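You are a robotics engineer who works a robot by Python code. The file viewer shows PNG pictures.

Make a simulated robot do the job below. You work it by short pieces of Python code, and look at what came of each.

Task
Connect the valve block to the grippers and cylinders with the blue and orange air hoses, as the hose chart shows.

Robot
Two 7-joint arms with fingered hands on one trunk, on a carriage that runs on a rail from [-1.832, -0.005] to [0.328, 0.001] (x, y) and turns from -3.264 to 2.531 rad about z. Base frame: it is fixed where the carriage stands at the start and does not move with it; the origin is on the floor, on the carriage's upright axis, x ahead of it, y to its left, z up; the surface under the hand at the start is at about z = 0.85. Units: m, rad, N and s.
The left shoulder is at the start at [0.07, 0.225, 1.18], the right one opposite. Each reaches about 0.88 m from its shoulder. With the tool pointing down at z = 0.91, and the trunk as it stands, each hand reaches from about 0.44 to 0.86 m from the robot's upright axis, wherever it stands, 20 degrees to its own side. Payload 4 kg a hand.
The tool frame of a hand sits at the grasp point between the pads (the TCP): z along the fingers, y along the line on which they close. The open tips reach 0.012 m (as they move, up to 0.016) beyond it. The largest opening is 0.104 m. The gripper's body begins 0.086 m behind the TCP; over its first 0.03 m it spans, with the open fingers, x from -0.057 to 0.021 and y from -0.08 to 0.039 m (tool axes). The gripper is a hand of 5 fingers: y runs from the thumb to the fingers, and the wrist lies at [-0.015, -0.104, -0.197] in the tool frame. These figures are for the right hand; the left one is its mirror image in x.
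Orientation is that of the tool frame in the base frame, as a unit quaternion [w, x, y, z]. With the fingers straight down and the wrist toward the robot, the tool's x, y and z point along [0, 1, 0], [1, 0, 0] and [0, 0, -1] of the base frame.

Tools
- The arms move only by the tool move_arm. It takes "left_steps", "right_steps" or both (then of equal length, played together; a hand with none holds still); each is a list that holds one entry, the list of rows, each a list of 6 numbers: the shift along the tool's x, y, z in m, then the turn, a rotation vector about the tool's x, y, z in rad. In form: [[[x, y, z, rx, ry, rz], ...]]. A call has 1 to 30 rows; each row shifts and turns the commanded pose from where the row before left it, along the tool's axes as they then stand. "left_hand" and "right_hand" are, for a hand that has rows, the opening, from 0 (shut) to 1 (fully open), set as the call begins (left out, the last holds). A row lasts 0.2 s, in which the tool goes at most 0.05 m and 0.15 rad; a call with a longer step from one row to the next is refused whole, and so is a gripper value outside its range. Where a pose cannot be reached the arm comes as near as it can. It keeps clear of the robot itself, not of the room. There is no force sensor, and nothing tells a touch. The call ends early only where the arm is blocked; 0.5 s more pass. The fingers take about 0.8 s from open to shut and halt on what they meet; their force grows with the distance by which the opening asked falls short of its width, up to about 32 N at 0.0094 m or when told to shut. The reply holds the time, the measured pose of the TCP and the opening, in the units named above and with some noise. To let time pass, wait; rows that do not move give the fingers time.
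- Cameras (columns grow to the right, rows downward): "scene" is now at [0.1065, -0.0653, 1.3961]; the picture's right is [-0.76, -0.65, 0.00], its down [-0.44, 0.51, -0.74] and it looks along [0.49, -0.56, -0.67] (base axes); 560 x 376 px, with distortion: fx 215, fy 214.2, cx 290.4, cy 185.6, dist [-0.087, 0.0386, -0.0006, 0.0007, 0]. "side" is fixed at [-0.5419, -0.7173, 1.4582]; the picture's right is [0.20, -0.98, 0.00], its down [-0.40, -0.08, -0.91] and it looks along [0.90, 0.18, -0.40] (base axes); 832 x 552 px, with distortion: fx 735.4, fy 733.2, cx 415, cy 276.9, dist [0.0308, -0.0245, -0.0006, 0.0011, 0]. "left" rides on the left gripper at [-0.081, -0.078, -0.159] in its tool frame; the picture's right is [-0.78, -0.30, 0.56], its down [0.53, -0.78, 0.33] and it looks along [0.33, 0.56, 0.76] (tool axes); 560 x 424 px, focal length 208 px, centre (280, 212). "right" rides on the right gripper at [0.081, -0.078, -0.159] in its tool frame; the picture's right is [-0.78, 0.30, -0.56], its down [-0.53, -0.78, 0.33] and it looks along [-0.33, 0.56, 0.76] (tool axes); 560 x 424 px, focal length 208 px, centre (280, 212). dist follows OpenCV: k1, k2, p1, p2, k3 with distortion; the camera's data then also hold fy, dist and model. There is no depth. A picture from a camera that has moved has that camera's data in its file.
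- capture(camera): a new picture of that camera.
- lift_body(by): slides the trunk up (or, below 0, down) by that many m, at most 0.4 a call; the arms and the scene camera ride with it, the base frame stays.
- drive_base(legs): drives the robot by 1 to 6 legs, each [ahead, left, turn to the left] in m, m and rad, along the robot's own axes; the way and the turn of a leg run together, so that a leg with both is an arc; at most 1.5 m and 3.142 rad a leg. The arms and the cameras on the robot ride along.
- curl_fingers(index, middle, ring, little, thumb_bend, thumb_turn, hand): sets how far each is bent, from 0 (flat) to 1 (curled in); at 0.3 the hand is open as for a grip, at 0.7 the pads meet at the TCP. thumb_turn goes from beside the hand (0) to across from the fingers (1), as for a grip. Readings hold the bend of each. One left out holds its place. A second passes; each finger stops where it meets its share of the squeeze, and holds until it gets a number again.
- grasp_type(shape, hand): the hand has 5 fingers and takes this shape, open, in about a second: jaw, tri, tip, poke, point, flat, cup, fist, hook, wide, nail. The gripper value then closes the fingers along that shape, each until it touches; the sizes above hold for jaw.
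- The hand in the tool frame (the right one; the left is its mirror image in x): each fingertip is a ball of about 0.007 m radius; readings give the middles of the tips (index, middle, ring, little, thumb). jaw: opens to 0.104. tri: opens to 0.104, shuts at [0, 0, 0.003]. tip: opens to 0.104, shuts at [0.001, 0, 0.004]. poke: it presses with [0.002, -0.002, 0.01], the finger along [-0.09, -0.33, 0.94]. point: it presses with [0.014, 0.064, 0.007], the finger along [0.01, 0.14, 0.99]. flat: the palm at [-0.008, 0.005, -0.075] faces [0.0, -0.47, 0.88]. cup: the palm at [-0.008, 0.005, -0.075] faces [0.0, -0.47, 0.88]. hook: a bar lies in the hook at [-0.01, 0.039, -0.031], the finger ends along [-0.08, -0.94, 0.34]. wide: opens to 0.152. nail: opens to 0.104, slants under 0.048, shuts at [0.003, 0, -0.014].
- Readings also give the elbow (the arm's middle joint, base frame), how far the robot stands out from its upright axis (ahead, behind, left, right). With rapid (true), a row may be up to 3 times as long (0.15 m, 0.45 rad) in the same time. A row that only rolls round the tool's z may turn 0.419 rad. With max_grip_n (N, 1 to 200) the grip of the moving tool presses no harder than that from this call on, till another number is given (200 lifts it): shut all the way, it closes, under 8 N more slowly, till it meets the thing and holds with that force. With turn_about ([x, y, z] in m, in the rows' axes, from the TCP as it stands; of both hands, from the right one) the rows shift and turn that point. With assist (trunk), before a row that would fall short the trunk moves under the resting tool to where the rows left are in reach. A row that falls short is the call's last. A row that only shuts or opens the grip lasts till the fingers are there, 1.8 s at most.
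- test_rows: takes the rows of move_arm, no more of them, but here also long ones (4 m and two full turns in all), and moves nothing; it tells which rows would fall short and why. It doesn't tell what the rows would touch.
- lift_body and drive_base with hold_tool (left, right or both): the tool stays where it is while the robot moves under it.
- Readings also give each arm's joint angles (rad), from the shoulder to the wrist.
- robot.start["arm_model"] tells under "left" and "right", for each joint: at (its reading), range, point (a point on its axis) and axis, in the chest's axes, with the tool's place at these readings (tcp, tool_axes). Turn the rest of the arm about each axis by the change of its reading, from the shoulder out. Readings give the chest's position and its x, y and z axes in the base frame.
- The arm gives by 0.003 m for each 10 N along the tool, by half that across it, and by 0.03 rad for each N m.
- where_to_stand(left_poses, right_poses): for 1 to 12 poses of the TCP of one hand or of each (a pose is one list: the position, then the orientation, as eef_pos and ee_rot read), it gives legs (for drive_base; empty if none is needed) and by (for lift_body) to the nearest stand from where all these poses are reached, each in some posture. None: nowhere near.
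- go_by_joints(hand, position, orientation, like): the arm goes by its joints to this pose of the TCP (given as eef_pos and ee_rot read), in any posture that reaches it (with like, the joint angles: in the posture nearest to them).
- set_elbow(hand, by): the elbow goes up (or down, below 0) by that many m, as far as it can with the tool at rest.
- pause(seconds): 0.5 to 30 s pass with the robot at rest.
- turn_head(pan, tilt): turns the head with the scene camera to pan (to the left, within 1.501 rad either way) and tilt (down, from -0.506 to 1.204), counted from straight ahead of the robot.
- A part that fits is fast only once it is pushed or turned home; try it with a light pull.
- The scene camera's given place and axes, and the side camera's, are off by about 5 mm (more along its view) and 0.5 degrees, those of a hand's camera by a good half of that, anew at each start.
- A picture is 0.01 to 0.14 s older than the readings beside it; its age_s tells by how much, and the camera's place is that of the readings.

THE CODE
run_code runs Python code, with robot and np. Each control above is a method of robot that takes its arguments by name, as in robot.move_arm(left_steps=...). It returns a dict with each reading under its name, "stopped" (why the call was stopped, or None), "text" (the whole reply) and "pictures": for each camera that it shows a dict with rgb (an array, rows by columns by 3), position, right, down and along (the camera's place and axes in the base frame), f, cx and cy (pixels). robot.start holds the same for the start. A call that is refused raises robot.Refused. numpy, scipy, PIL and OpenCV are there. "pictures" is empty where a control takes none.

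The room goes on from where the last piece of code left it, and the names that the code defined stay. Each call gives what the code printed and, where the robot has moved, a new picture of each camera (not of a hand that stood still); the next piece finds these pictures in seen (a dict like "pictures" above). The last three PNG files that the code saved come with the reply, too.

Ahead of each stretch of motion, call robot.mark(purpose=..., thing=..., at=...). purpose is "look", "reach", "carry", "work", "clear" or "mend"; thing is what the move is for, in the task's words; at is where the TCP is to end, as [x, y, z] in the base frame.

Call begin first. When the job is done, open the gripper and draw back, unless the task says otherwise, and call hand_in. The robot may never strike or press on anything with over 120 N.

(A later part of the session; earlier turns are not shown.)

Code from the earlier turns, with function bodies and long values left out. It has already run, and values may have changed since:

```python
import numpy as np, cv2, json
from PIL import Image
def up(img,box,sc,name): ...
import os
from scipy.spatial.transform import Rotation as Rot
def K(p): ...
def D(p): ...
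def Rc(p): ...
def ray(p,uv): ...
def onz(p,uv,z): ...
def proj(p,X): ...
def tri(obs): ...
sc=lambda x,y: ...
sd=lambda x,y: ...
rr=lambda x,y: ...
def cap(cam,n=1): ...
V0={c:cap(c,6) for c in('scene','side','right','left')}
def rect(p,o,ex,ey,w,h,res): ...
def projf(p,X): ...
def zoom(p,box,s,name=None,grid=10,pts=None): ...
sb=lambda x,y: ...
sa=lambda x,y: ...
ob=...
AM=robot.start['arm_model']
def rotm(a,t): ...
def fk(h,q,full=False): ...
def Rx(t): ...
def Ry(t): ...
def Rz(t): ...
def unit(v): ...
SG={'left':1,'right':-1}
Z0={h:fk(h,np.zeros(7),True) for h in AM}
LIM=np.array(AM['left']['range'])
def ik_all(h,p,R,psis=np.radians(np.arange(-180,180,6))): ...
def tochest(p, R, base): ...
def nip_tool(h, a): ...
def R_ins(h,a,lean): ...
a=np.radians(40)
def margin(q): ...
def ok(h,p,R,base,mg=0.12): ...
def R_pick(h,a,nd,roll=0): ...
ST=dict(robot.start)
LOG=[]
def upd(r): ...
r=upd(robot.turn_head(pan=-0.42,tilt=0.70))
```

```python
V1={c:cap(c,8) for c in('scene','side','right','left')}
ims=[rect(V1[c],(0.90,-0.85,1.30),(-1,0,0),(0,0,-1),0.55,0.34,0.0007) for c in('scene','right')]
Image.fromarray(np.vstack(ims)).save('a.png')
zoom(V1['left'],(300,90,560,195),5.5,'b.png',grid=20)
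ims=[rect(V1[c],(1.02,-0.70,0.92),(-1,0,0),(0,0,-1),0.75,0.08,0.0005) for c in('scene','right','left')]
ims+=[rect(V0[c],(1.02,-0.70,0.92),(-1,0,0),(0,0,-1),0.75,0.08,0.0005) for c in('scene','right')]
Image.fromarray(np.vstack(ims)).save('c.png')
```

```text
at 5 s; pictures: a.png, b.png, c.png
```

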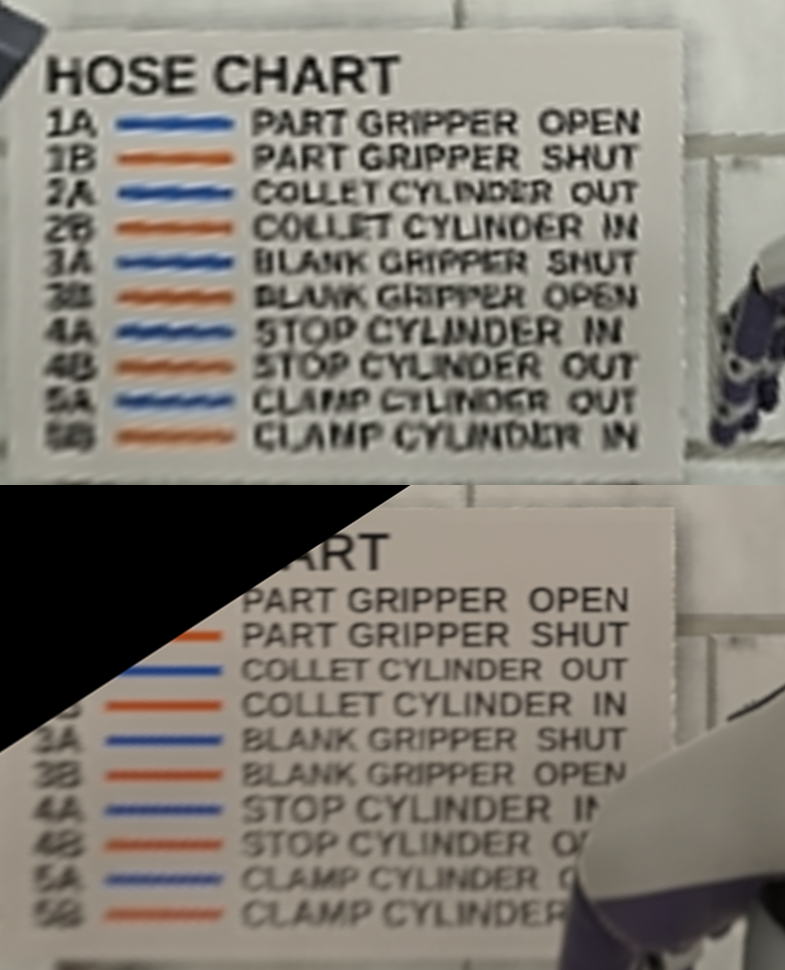

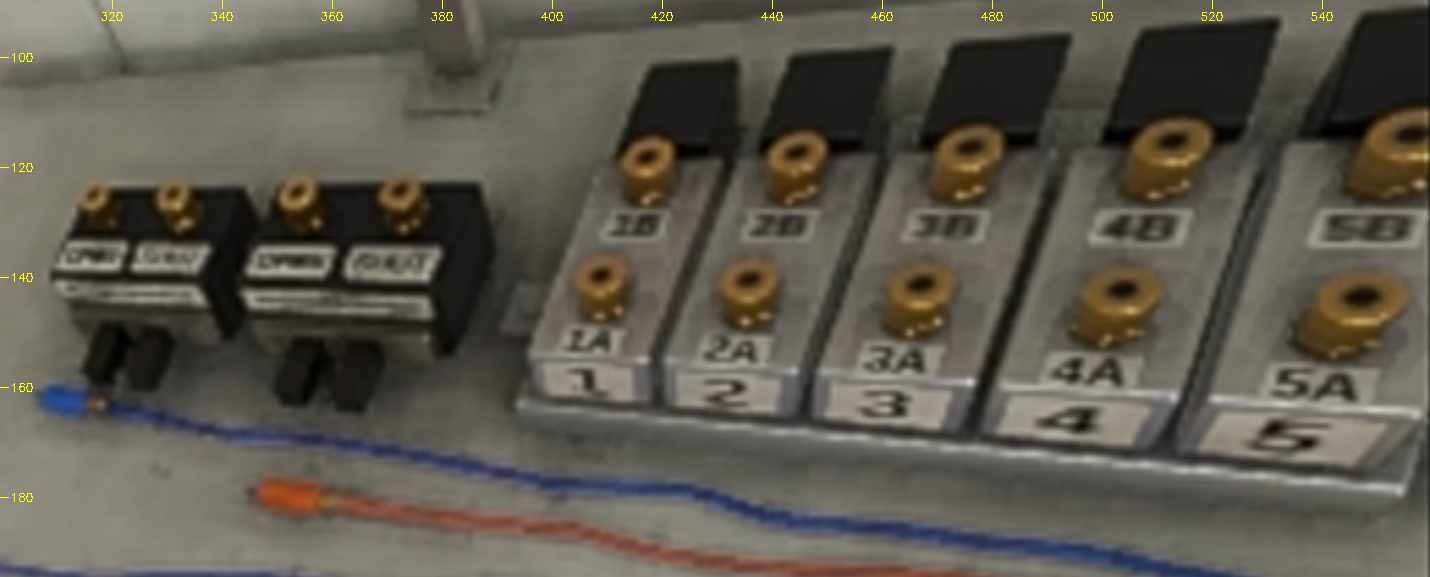

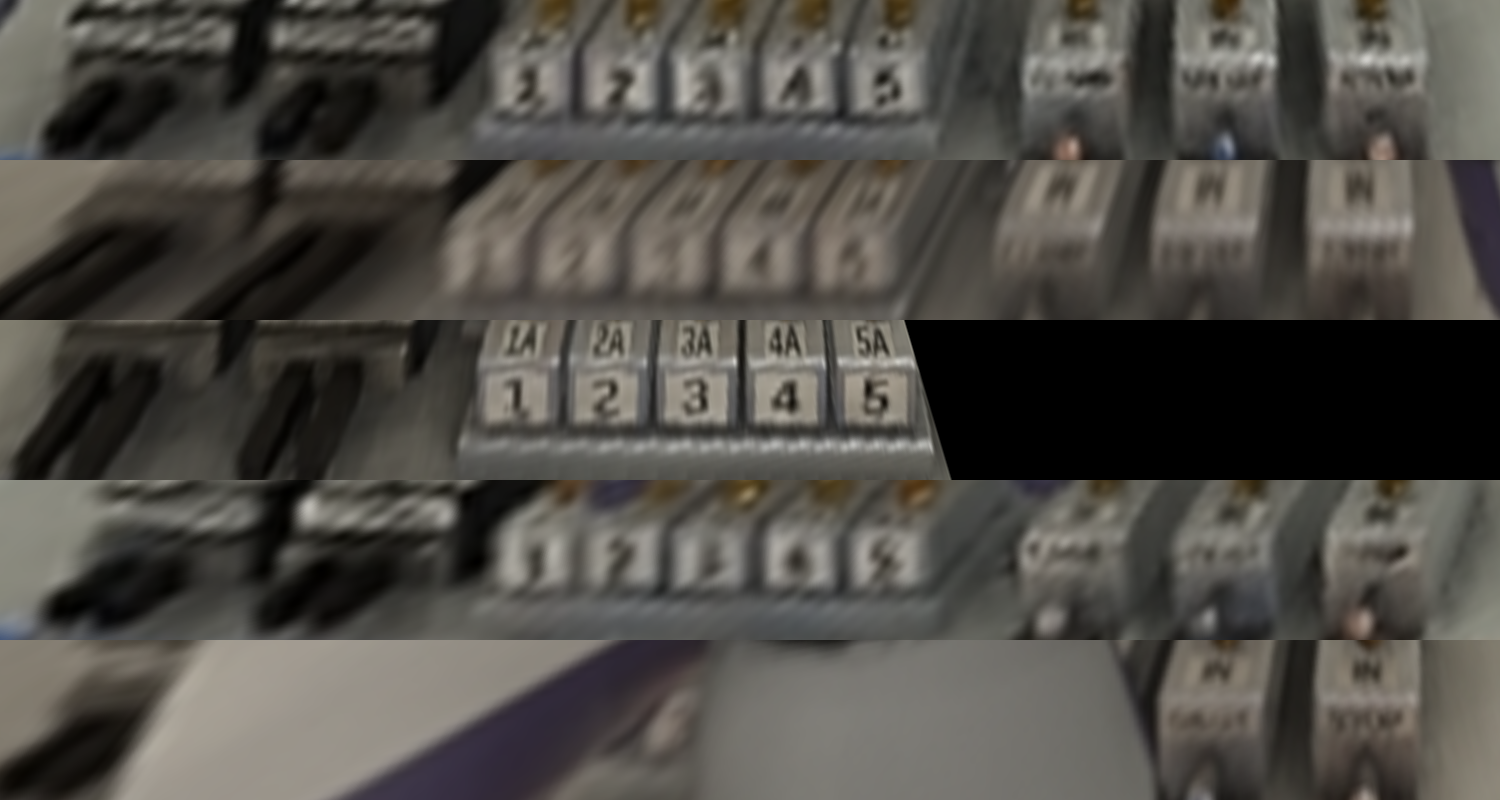

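```python
for c in('left','right'):
    Rr=Rc(V1[c])@Rc(V0[c]).T; t=V1[c]['position']-Rr@V0[c]['position']; print(c,Rot.from_matrix(Rr).as_rotvec(),t)
def qR(q): return Rot.from_quat([q[1],q[2],q[3],q[0]]).as_matrix()
def Rq(R): q=Rot.from_matrix(R).as_quat(); return [float(q[3]),float(q[0]),float(q[1]),float(q[2])]
for V,S in((V0,robot.start),(V1,ST)):
  for h in('left','right'):
    R=qR(S[h+'_ee_rot']); print(h,R.T@(V[h]['position']-S[h+'_eef_pos']),(R.T@Rc(V[h])).T.ravel())
print(open('now.json').read()[:1500]); print(os.listdir('pics')[:20])
zoom(V1['right'],(200,20,310,290),5,'a.png')
zoom(V1['scene'],(220,140,410,230),7,'b.png')
zoom(V1['right'],(20,200,260,400),6,'c.png')
```

```text
left [-0.0029  0.0003 -0.6989] [ 0.3261 -0.0012 -0.    ]
right [-0.0004  0.0001 -0.6972] [0.3246 0.0001 0.0001]
left [-0.0813 -0.0764 -0.1601] [-0.7765 -0.2946  0.5569  0.5338 -0.7772  0.3331  0.3347  0.556   0.7608]
right [ 0.0817 -0.0779 -0.1608] [-0.7792  0.2939 -0.5536 -0.5311 -0.7786  0.3342 -0.3328  0.5544  0.7628]
left [-0.0796 -0.076  -0.1588] [-0.7768 -0.2964  0.5557  0.5347 -0.7765  0.3333  0.3327  0.556   0.7617]
right [ 0.0804 -0.0794 -0.1614] [-0.777   0.2949 -0.5561 -0.5332 -0.7779  0.3325 -0.3345  0.5549  0.7617]
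{"scene": "pics/028_scene", "right": "pics/028_right", "left": "pics/028_left", "side": "pics/028_side"}
['001_scene.png', '054_left.png', '014_right.json', '001_right.png', '012_side.png', '028_right.json', '025_left.png', '040_side.png', '015_right.json', '037_side.png', '016_right.json', '060_left.json', '036_scene.png', '011_side.png', '024_left.png', '041_side.png', '010_side.png', '049_right.json', '058_left.png', '047_right.json']
at 5 s; pictures: a.png, b.png, c.png
```

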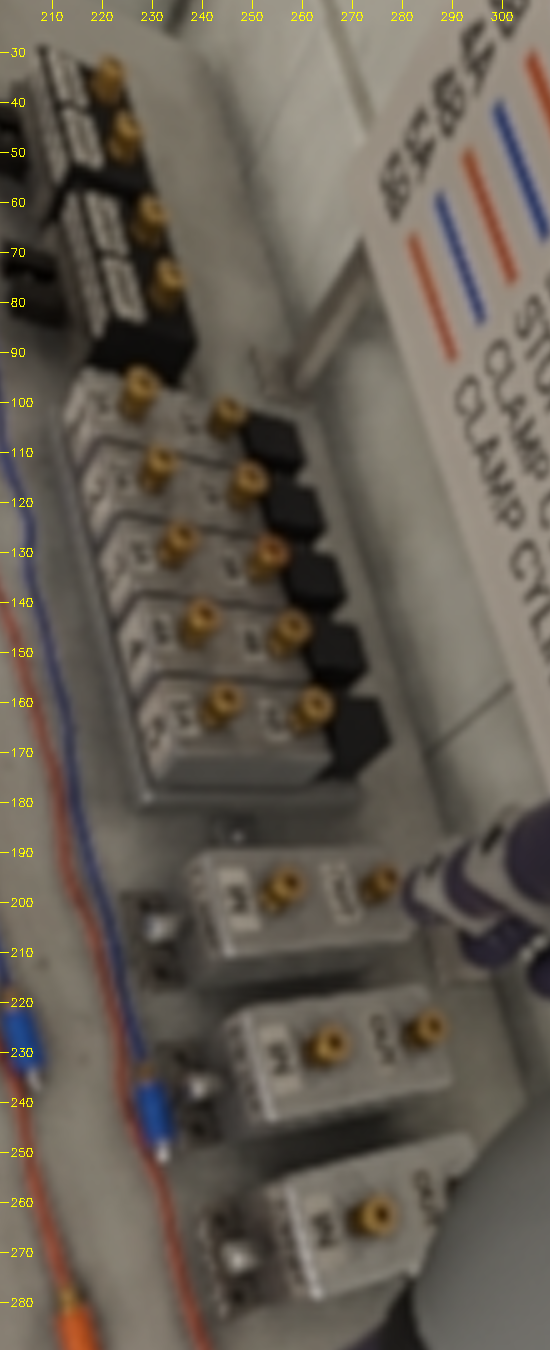

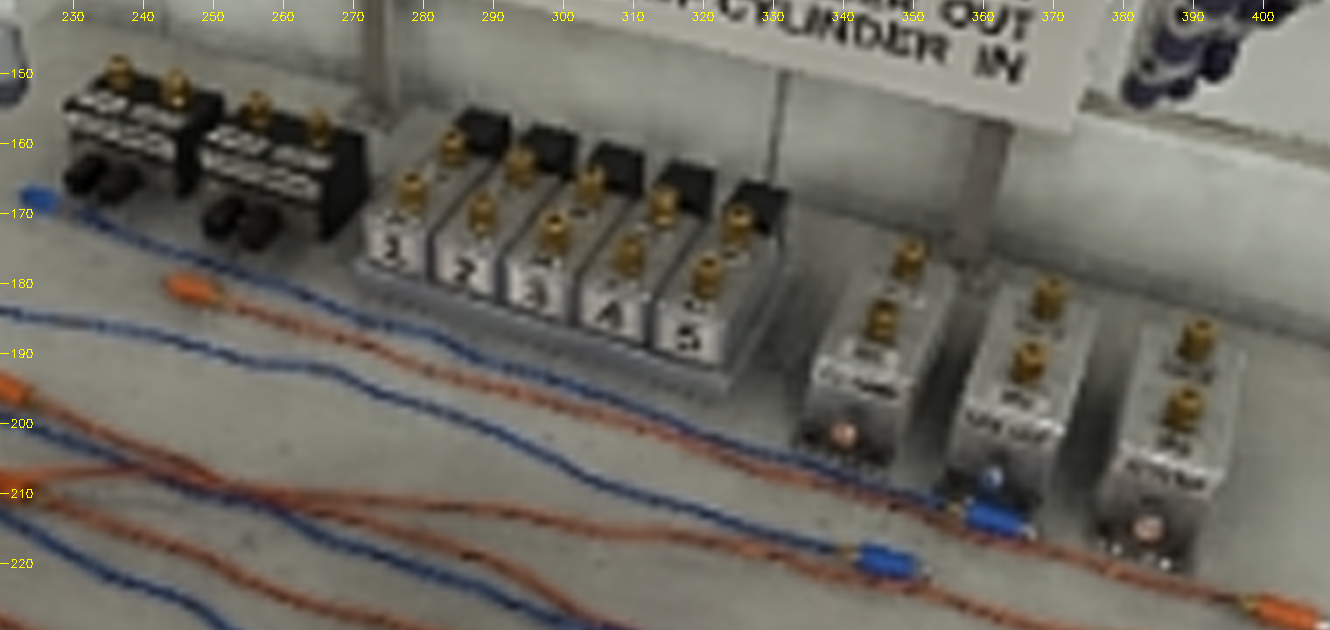

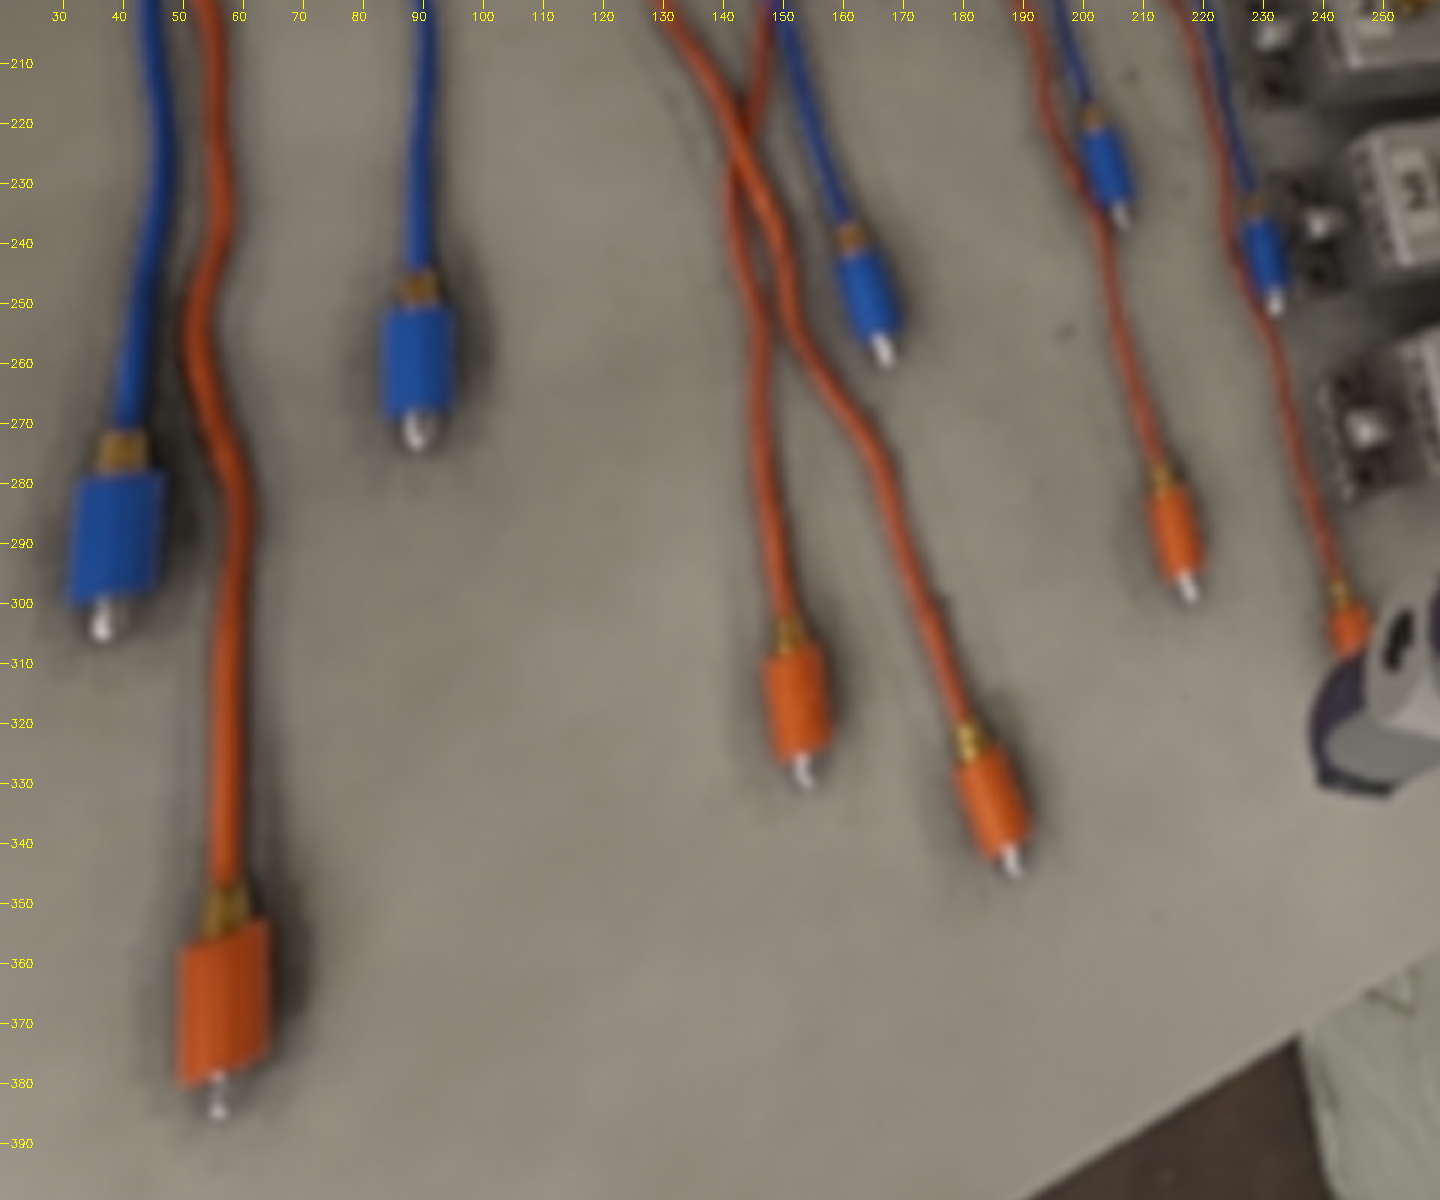

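```python
from scipy.optimize import least_squares
from scipy import ndimage as ndi
def hole(p,uv,r=1.6):
    # refine the dark hole centre
    g=p['rgb'][...,0].astype(float); sg=max(0.6,r*0.6)
    L=ndi.gaussian_laplace(g,sg)
    xs=np.arange(-1.3,1.31,0.05); X,Y=np.meshgrid(xs+uv[0],xs+uv[1])
    v=ndi.map_coordinates(L,[Y,X],order=3); i=np.unravel_index(v.argmax(),v.shape)
    return (float(X[i]),float(Y[i]))
def fromzoom(box,s): return lambda x,y:(box[0]+(x+.5)/s-.5,box[1]+(y+.5)/s-.5)
OBS=[]  # (viewname,cam,pic,point,uv,sigma)
def add(vn,cam,p,d,f,r=1.6,sig=0.3,refine=True):
    for k,xy in d.items():
        uv=f(*xy); u2=hole(p,uv,r) if refine else uv
        if np.abs(np.subtract(u2,uv)).max()>1.0: u2=uv
        OBS.append((vn,cam,p,k,u2,sig))
add('side','side',V0['side'],{'G1a':(358,70),'G1b':(358,102),'G2a':(357,154),'G2b':(357,192),'1A':(253,265),'2A':(250,310),'3A':(247,357),'4A':(243,409),'5A':(239,465),'1B':(387,273),'2B':(387,319),'3B':(388,369),'4B':(388,421),'5B':(389,477),'C1i':(255,601),'C1o':(441,614),'C2i':(248,720),'C2o':(446,738),'C3i':(240,856),'C3o':(450,877)},sa,1.2,0.25)
add('l1','left',V1['left'],{'G1a':(94,197),'G1b':(173,195),'G2a':(298,191),'G2b':(400,190),'1B':(647,157),'2B':(797,152),'3B':(970,147),'4B':(1172,141),'5B':(1412,134),'1A':(602,274),'2A':(749,279),'3A':(922,285),'4A':(1124,290),'5A':(1361,296)},fromzoom((300,90),5.5),1.8,0.2)
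add('r1','right',V1['right'],{'G1a':(111,70),'G1b':(127,127),'G2a':(153,209),'G2b':(170,272),'1A':(141,380),'2A':(161,461),'3A':(182,535),'4A':(203,615),'5A':(227,699),'1B':(229,413),'2B':(251,478),'3B':(272,550),'4B':(295,625),'5B':(318,704),'C1i':(288,883),'C1o':(386,879),'C2i':(333,1045),'C2o':(431,1027),'C3i':(379,1216)},fromzoom((200,20),5),1.4,0.4)
add('r0','right',V0['right'],{'C1o':(632,185),'C2i':(453,405),'C2o':(606,483),'C3i':(398,767),'C3o':(571,839)},fromzoom((280,280),9),1.6,0.25)
add('s1','scene',V1['scene'],{'G1a':(119,65),'G1b':(175,82),'G2a':(255,102),'G2b':(319,121),'1A':(412,183),'2A':(482,205),'3A':(555,226),'4A':(630,249),'5A':(708,270),'1B':(452,141),'2B':(520,159),'3B':(591,179),'4B':(664,198),'5B':(738,217),'C1i':(883,316),'C1o':(912,252),'C2i':(1031,356),'C2o':(1051,291),'C3i':(1187,400),'C3o':(1200,333)},fromzoom((220,140),7),1.1,0.4)
add('s0','scene',V0['scene'],{k:v[0] for k,v in ob.items() if k[-1]!='B'},sb,1.1,0.5)
PN=['G1a','G1b','G2a','G2b','1A','2A','3A','4A','5A','1B','2B','3B','4B','5B','C1i','C1o','C2i','C2o','C3i','C3o']
def corr(p,c):
    q=dict(p); R=Rc(p); q['position']=p['position']+R@c[:3]; R2=R@Rot.from_rotvec(c[3:]).as_matrix()
    q['right'],q['down'],q['along']=R2.T; return q
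def ports_from(v):
    # regular layout
    x1,yA,px,dy,yaw,zt, gx,gy,gp,gd,gz, cx,cy,cp,cd,cz=v
    d={}
    for i in range(5):
        d[f'{i+1}A']=np.array([x1-px*i,yA,zt]); d[f'{i+1}B']=np.array([x1-px*i,yA-dy,zt])
    for i,n in enumerate(('G1','G2')):
        d[n+'a']=np.array([gx-gp*i,gy,gz]); d[n+'b']=np.array([gx-gp*i-gd,gy,gz])
    for i in range(3):
        d[f'C{i+1}i']=np.array([cx-cp*i,cy,cz]); d[f'C{i+1}o']=np.array([cx-cp*i,cy-cd,cz])
    c=np.array([0.65,-0.73,0]); return {k:Rz(yaw)@(x-c)+c for k,x in d.items()}
CAMS=['scene','side','left','right']
def BA(verbose=True,free=0.0003):
    views=sorted({o[0] for o in OBS})
    v0=np.array([0.745,-0.708,0.044,0.05,0,0.925,0.965,-0.743,0.102,0.042,0.925,0.479,-0.718,0.073,0.056,0.925])
    x0=np.concatenate([v0,np.zeros(24),np.zeros(6*len(views)),np.zeros(60)])
    grp={vn:[o for o in OBS if o[0]==vn] for vn in views}
    def unpack(x):
        Pp=ports_from(x[:16]); dl=x[-60:].reshape(20,3)
        return {k:Pp[k]+dl[i] for i,k in enumerate(PN)},dict(zip(CAMS,x[16:40].reshape(4,6))),dict(zip(views,x[40:-60].reshape(-1,6)))
    def res(x,raw=False):
        Pp,C,W=unpack(x); out=[];rw={}
        for vn,os_ in grp.items():
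            q=corr(os_[0][2],C[os_[0][1]]+W[vn]); e=projf(q,np.array([Pp[o[3]] for o in os_]))-np.array([o[4] for o in os_])
            rw[vn]=e; out.append((e/np.array([o[5] for o in os_])[:,None]).ravel())
            out.append(W[vn]/np.array([.0008]*3+[.0015]*3))
        for c in CAMS:
            k=1 if c in('scene','side') else .6
            out.append(C[c]/(k*np.array([.004,.004,.006,.006,.006,.006])))
        out.append(x[-60:]/free)
        return rw if raw else np.concatenate(out)
    s=least_squares(res,x0,loss='soft_l1',f_scale=2,x_scale=0.001)
    Pp,C,W=unpack(s.x)
    if verbose:
        print(s.x[:16]); 
        for c in C: print(c,C[c])
        for vn,e in res(s.x,True).items(): print(vn,'rms',np.sqrt((e**2).mean()).round(2),'max',np.abs(e).max().round(2),W[vn])
        cov=np.linalg.inv(s.jac.T@s.jac); print('sd',np.sqrt(np.diag(cov))[:16])
    return Pp,C,W
PORT,CAL,VW=BA()
for k in PN: print(k,PORT[k])
```

```text
[ 0.7576 -0.7156  0.0439  0.049   0.0028  0.9224  0.9921 -0.7541  0.105   0.0445  0.9204  0.4896 -0.7236  0.0751  0.0555  0.9203]
scene [-0.0002 -0.0006 -0.0028  0.0083 -0.0076 -0.0025]
side [-0.0006 -0.0029  0.0015 -0.0039  0.0052  0.0045]
left [-0.0001  0.0013  0.0022 -0.0036  0.0055 -0.0005]
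right [0.0023 0.0021 0.0027 0.0034 0.0022 0.0008]
l1 rms 0.08 max 0.2 [-0.      0.0001  0.0001 -0.0006  0.0008 -0.0001]
r0 rms 0.23 max 0.58 [ 0.0004 -0.0002  0.      0.0005  0.0008 -0.0004]
r1 rms 0.38 max 1.13 [-0.0002  0.0004  0.0001  0.     -0.0004  0.0005]
s0 rms 0.46 max 0.9 [-0.      0.0003 -0.0002  0.0001 -0.0008  0.0011]
s1 rms 0.45 max 1.2 [ 0.     -0.0003  0.0002  0.0003  0.0004 -0.0013]
side rms 0.09 max 0.3 [-0.     -0.0001  0.     -0.0002  0.0003  0.0003]
sd [0.003  0.0023 0.0003 0.0004 0.0029 0.0032 0.0046 0.0026 0.001  0.0007 0.0034 0.0021 0.0024 0.0005 0.0005 0.0031]
G1a [ 0.9922 -0.7532  0.9204]
G1b [ 0.9476 -0.7532  0.9203]
G2a [ 0.8872 -0.7534  0.9206]
G2b [ 0.8427 -0.7534  0.9204]
1A [ 0.7577 -0.7153  0.9225]
2A [ 0.7137 -0.7154  0.9223]
3A [ 0.6697 -0.7156  0.9224]
4A [ 0.6256 -0.7157  0.9223]
5A [ 0.5818 -0.7159  0.9223]
1B [ 0.7577 -0.7644  0.9223]
2B [ 0.7138 -0.7645  0.9224]
3B [ 0.6698 -0.7645  0.9224]
4B [ 0.6257 -0.7647  0.9224]
5B [ 0.5824 -0.7649  0.9222]
C1i [ 0.4896 -0.724   0.9202]
C1o [ 0.4897 -0.7796  0.9202]
C2i [ 0.4146 -0.7242  0.9203]
C2o [ 0.4146 -0.7798  0.9205]
C3i [ 0.3394 -0.7246  0.9202]
C3o [ 0.3395 -0.78    0.9204]
at 5 s; pictures: none, as the robot has not moved
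```

```python
def cc(p,cam,extra=None):
    c=CAL[cam].copy()
    if extra is not None: c=c+extra
    return corr(p,c)
C1={c:cc(V1[c],c,VW[{'scene':'s1','side':'side','left':'l1','right':'r1'}[c]]) for c in V1}
def top(p,x0,x1,y0,y1,z,res,name=None,step=0.02,pts=None):
    # picture as seen by the robot: +x to the left, -y up
    im=rect(p,(x1,y0,z),(-1,0,0),(0,1,0),x1-x0,y1-y0,res).copy()
    for x in np.arange(np.ceil(x0/step)*step,x1,step):
        X=int(round((x1-x)/res)); cv2.line(im,(X,0),(X,7),(255,255,0),1); cv2.putText(im,f'{x:.2f}',(X-14,19),0,.36,(255,255,0),1)
    for y in np.arange(np.ceil(y0/step)*step,y1,step):
        Y=int(round((y-y0)/res)); cv2.line(im,(0,Y),(7,Y),(255,255,0),1); cv2.putText(im,f'{y:.2f}',(9,Y+4),0,.36,(255,255,0),1)
    if pts is not None:
        for q in np.atleast_2d(pts): cv2.drawMarker(im,(int(round((x1-q[0])/res)),int(round((q[1]-y0)/res))),(0,255,0),cv2.MARKER_CROSS,9,1)
    if name: Image.fromarray(im).save(name)
    return im
top(C1['right'],0.22,1.05,-0.80,-0.33,0.858,0.0006,'a.png',0.05)
top(C1['left'],0.55,1.08,-0.80,-0.33,0.858,0.0004,'b.png',0.05)
top(C1['right'],0.24,0.46,-0.70,-0.35,0.858,0.00025,'c.png',0.02)
f=fromzoom((20,200),6)
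for n,a_,b_ in [('o3tip',(1017,873),(411,443.5)),('o2tip',(808,785),(385,420.5)),('o4tip',(1192,600),(463,424)),('b3tip',(887,365),(422.3,382))]:
    print(n,tri([(C1['right'],f(*a_)),(C1['side'],b_)]))
```

```text
o3tip (array([ 0.2485, -0.551 ,  0.8571]), [array([ 0.9, -0.7]), array([-1.2,  0.2])])
o2tip (array([ 0.2915, -0.505 ,  0.8581]), [array([ 1.2, -0.8]), array([-1.3,  0.1])])
o4tip (array([ 0.3028, -0.6136,  0.859 ]), [array([ 0.6, -0.4]), array([-0.9,  0.3])])
b3tip (array([ 0.3975, -0.5385,  0.8595]), [array([ 0.7, -0.4]), array([-0.8,  0.2])])
at 5 s; pictures: a.png, b.png, c.png
```

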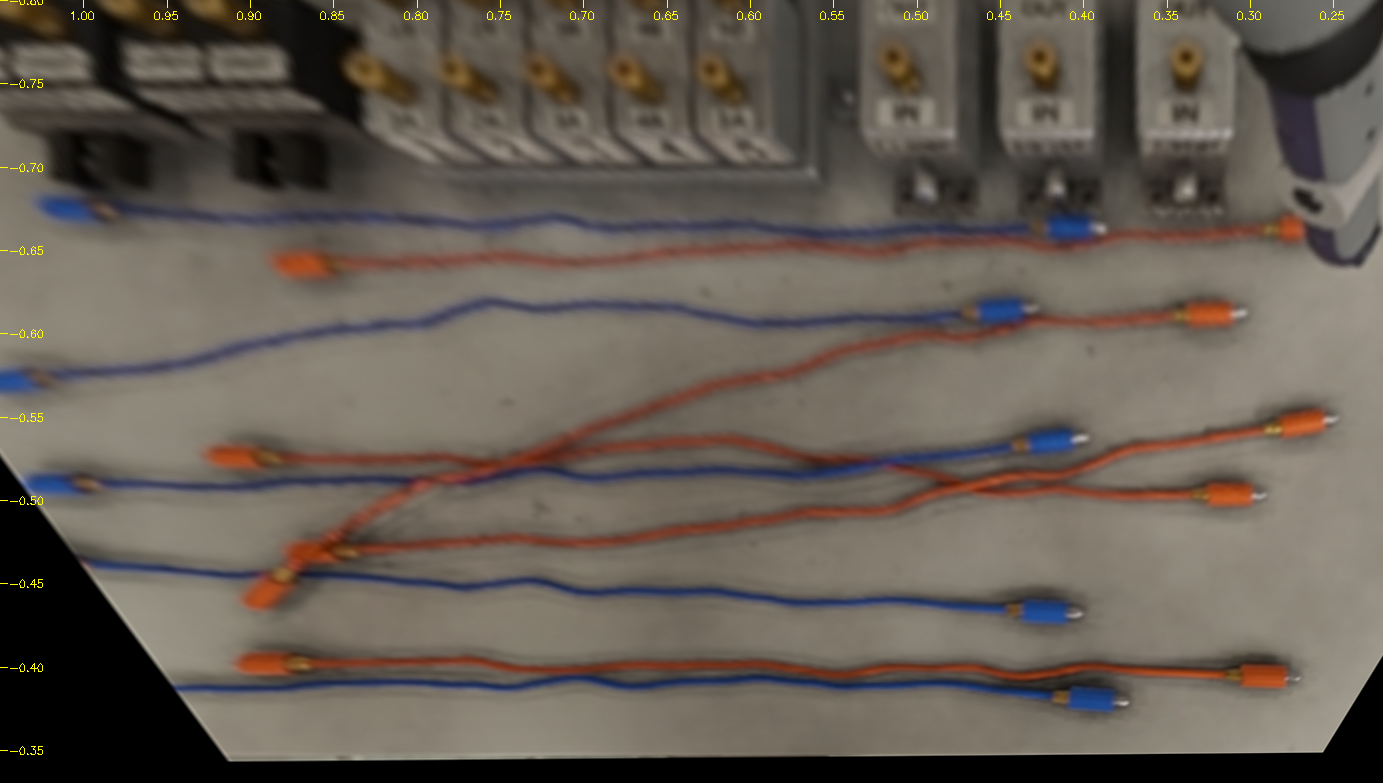

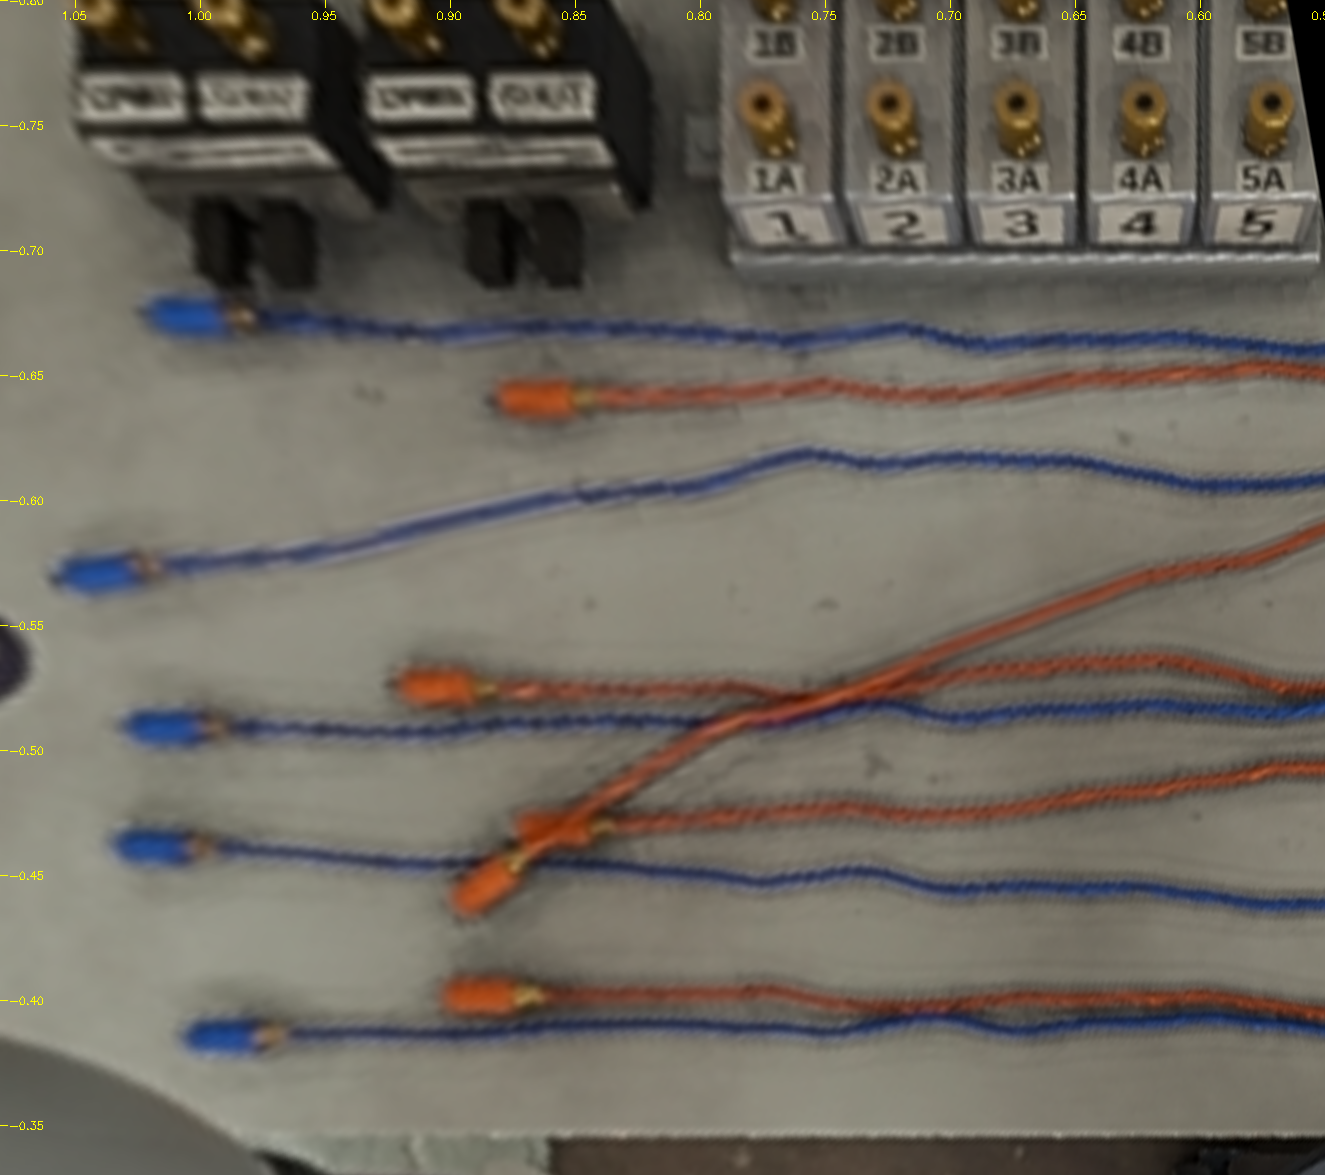

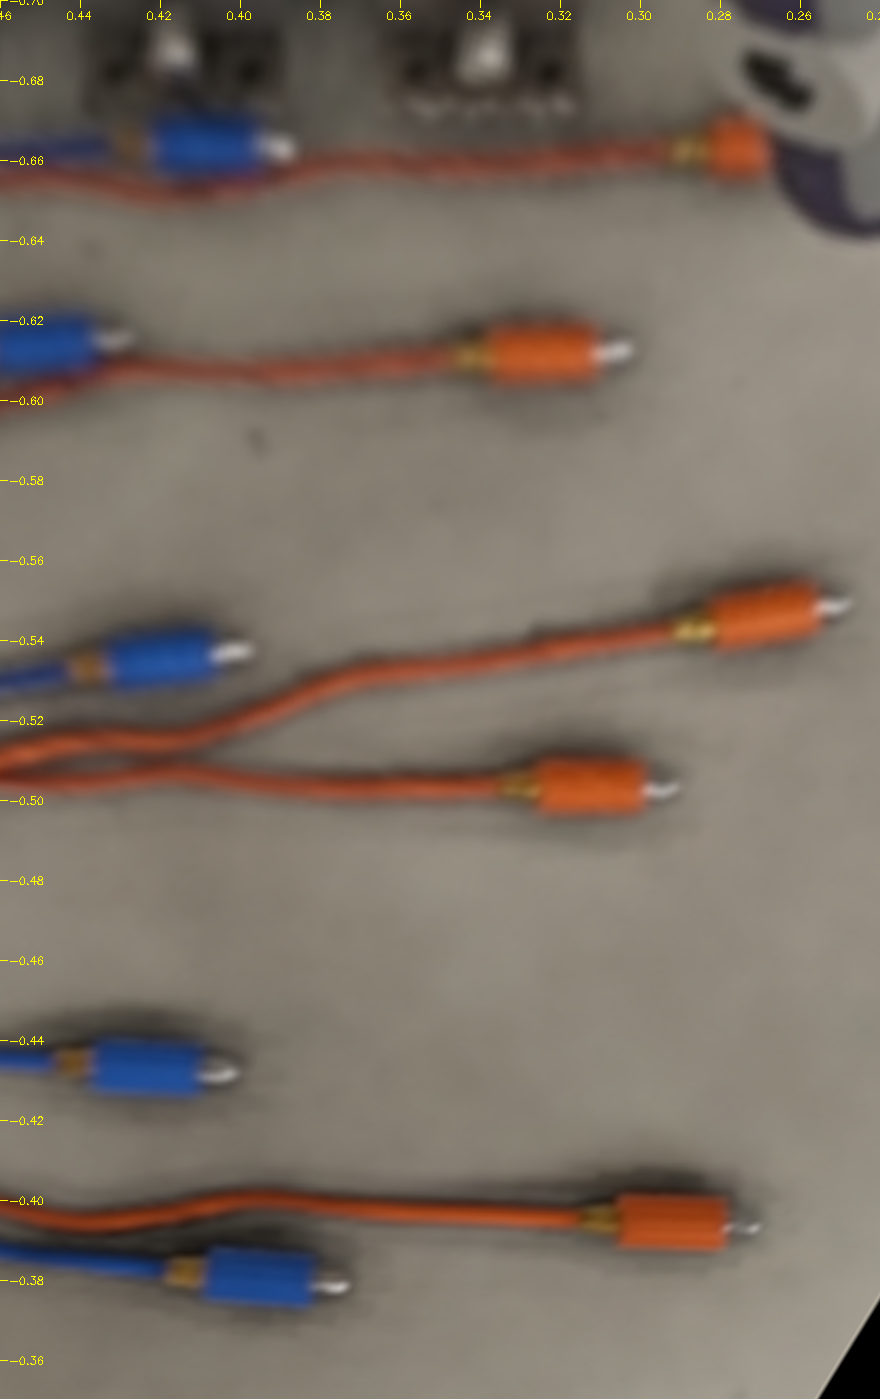

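```python
robot.mark(purpose='reach',thing='orange air hose, near plug',at=[0.326,-0.612,0.86])
r=upd(robot.grasp_type(shape='tip',hand='right'))
print(r['text'])
V2={c:cap(c,4) for c in('scene','side','right')}
zoom(V2['side'],(380,90,540,260),6,'a.png',grid=20)
zoom(V2['scene'],(370,70,500,200),7,'b.png',grid=20)
zoom(V2['right'],(220,140,440,360),5,'c.png',grid=20)
```

```text
t: 6.4
left_eef_pos: [0.755, -0.4311, 1.1715]
left_ee_rot: [0.0, 0.906, 0.423, 0.0]
left_finger_gap: 0.1033
left_shape: jaw
left_bend: [0.3, 0.3, 0.3, 0.3, 0.3, 0.97]
left_fingertips: [[-0.0064, 0.0582, 0.0035], [0.0105, 0.0589, 0.005], [0.028, 0.0596, -0.0005], [0.0429, 0.0568, -0.0197], [0.0005, -0.0593, 0.003]]
left_joint angles: [1.45, -0.098, -0.754, 1.346, 0.506, -1.986, 0.848]
left_elbow: [0.7527, -0.1251, 1.1567]
right_eef_pos: [0.3545, -0.5826, 1.1305]
right_ee_rot: [-0.001, 0.907, 0.421, 0.0]
right_finger_gap: 0.0976
right_shape: tip
right_bend: [0.31, 0.92, 0.93, 0.93, 0.33, 0.97]
right_fingertips: [[0.0001, 0.0581, 0.0014], [-0.0095, -0.0037, -0.0462], [-0.0249, -0.0076, -0.0519], [-0.0373, -0.0081, -0.0573], [-0.0002, -0.0583, 0.0021]]
right_joint angles: [0.166, 1.269, 0.613, 2.164, 1.408, -1.81, 0.415]
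right_elbow: [0.0485, -0.4862, 1.0971]
trunk travel left (down, up): [-0.675, 0.265]
robot x, y, heading: [0.329, 0.0026, -0.702]
stands out: [0.683, 1.899, 0.285, 1.633]
chest position: [0.3274, 0.0018, 1.1802]
chest axes: [[0.7655, -0.6434, 0.0], [0.6434, 0.7655, 0.0], [0.0, 0.0, 1.0]]
head pan, tilt: [-0.419, 0.7]
at 8 s; pictures: scene, right, side, a.png, b.png, c.png
```

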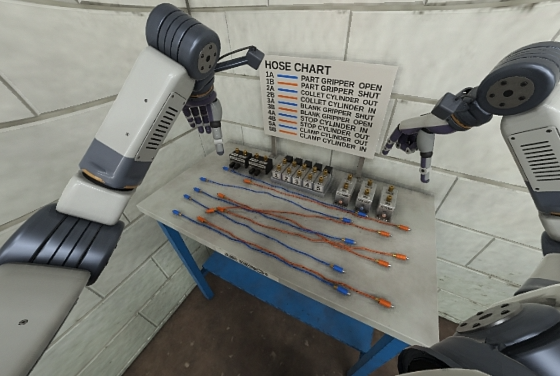

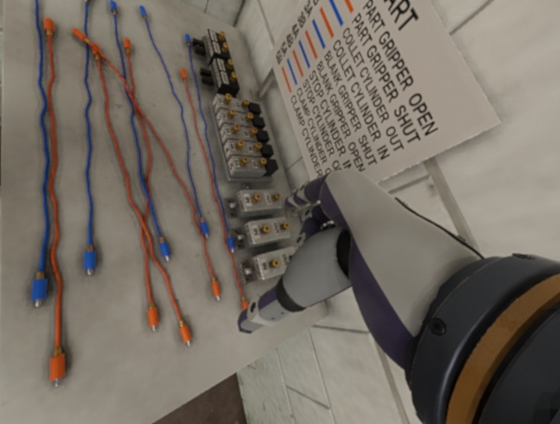

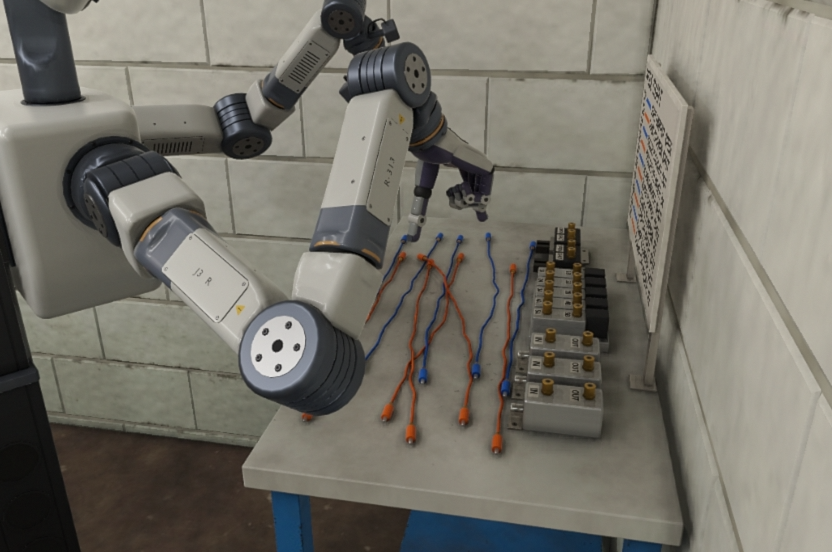

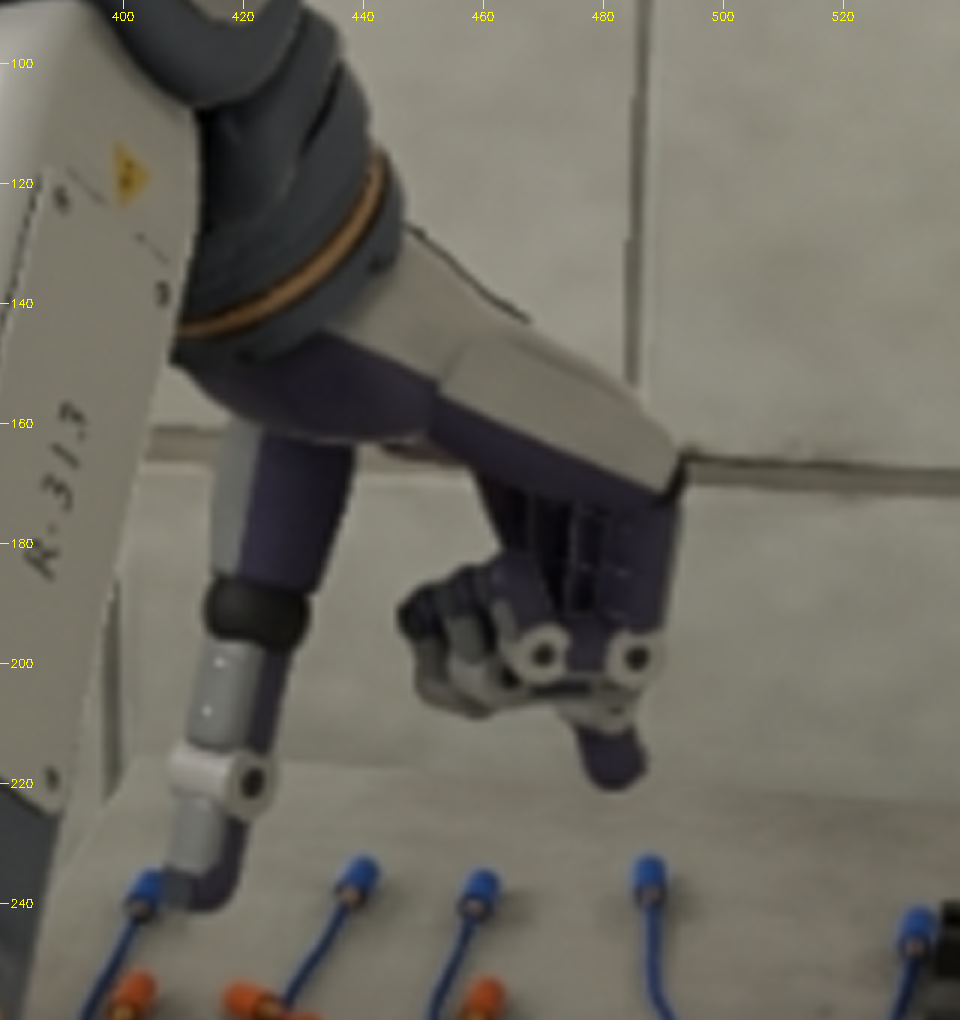

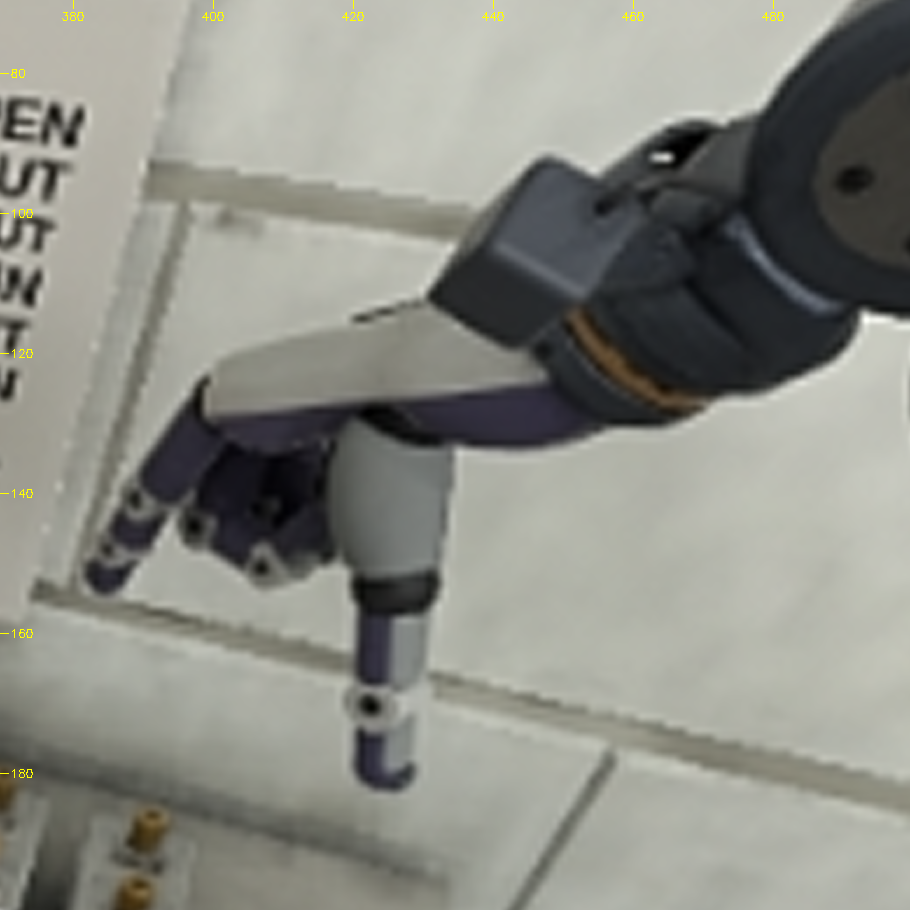

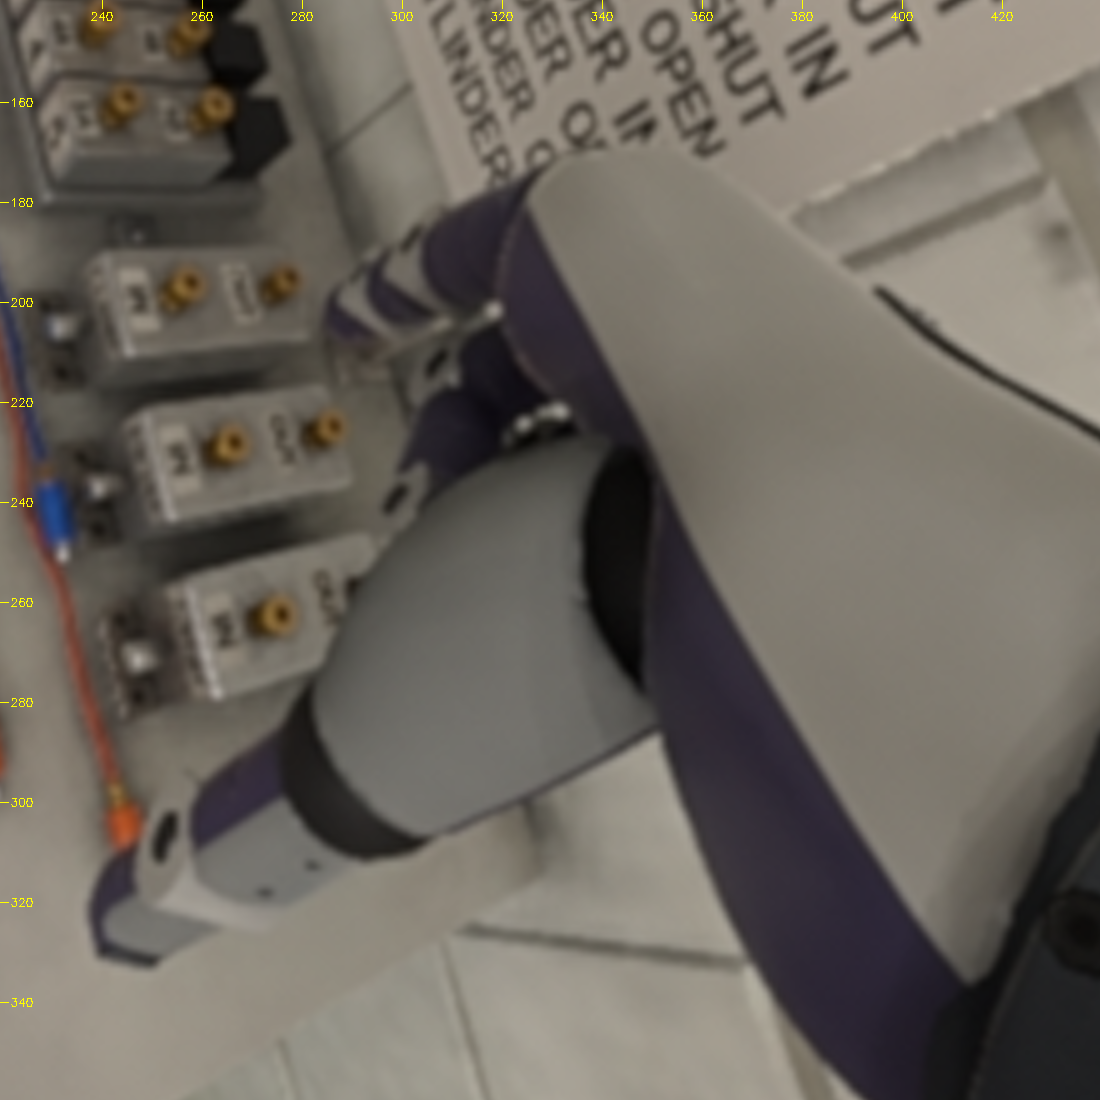

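```python
def pose(h,S=None):
    S=S or ST; return np.array(S[h+'_eef_pos']),qR(S[h+'_ee_rot'])
def fkw(h,S=None):
    S=S or ST; p,R=fk(h,S[h+'_joint angles']); Rb=np.array(S['chest axes']).T
    return np.array(S['chest position'])+Rb@p,Rb@R
C2={c:cc(V2[c],c) for c in V2}
p_,R_=pose('right'); print(p_,fkw('right')[0])
def intool(pic,uv,x):
    o,d=ray(pic,uv); o=R_.T@(o-p_); d=R_.T@d; return o+d*(x-o[0])/d[0]
fs=fromzoom((380,90),6); fh=fromzoom((370,70),7); fr=fromzoom((220,140),5)
for n,xy,x in [('little PIP',(636,656),-0.052),('little DIP',(543,655),-0.05),('little MCP',(660,490),-0.055),('thumb IP',(250,783),-0.009),('thumb MP',(256,610),0),('thumb base',(285,430),0),('palm heel',(300,425),-0.045),('thumb tip',(205,875),0),('index tip',(610,757),0)]:
    print(n,intool(C2['side'],fs(*xy),x))
for n,a_,b_ in [('thumb IP',(371,705),(165,838)),('mid DIP',(262,567),(396,497)),('mid PIP',(195,527),(436,362)),('idx PIP',(134,500),(411,236)),('idx DIP',(107,548),(378,258)),('thumb MP',(397,592),(345,780))]:
    X,e=tri([(C2['scene'],fh(*a_)),(C2['right'],fr(*b_))]); print(n,R_.T@(X-p_),e)
tips=np.array(ST['right_fingertips'])@R_.T+p_
zoom(V2['right'],(220,140,440,360),5,'c.png',grid=20,pts=projf(C2['right'],tips))
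zoom(V2['side'],(380,90,540,260),6,'a.png',grid=20,pts=projf(C2['side'],tips))
# camera housing
Rcam=Rc(V0['right']); box=np.array([[a,b,c] for a in(-.018,.018) for b in(-.015,.015) for c in(-.03,0)])@Rcam.T+V0['right']['position']
im1=zoom(V0['side'],(220,50,320,130),7,grid=20,pts=projf(cc(V0['side'],'side'),box))
box2=np.array([[a,b,c] for a in(-.018,.018) for b in(-.015,.015) for c in(-.03,0)])@Rc(V2['right']).T+V2['right']['position']
im2=zoom(V2['scene'],(400,70,500,150),7,grid=20,pts=projf(C2['scene'],box2))
Image.fromarray(np.hstack([im1,im2])).save('b.png')
```

```text
[ 0.3545 -0.5826  1.1305] [ 0.3534 -0.5822  1.1317]
little PIP [-0.052   0.0133 -0.0473]
little DIP [-0.05   -0.0109 -0.0519]
little MCP [-0.055   0.0152 -0.0829]
thumb IP [-0.009  -0.054  -0.0226]
thumb MP [ 0.     -0.0453 -0.056 ]
thumb base [ 0.     -0.0379 -0.0927]
palm heel [-0.045  -0.0713 -0.1088]
thumb tip [ 0.     -0.0588 -0.0007]
index tip [ 0.      0.0572 -0.0016]
thumb IP [ 0.0095 -0.0563 -0.022 ] [array([-0.2, -0. ]), array([0.1, 0.7])]
mid DIP [-0.0026  0.0016 -0.0343] [array([-0.1, -0.1]), array([-0. ,  0.4])]
mid PIP [-0.003   0.0302 -0.0338] [array([-0.1, -0.1]), array([-0.1,  0.2])]
idx PIP [ 0.0133  0.0439 -0.0406] [array([-0.1, -0.2]), array([-0.2,  0.5])]
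idx DIP [ 0.0059  0.0565 -0.0159] [array([-0.5, -0.7]), array([-0.9,  2. ])]
thumb MP [ 0.0062 -0.0478 -0.0547] [array([-0.1, -0. ]), array([0. , 0.2])]
at 8 s; pictures: c.png, a.png, b.png
```

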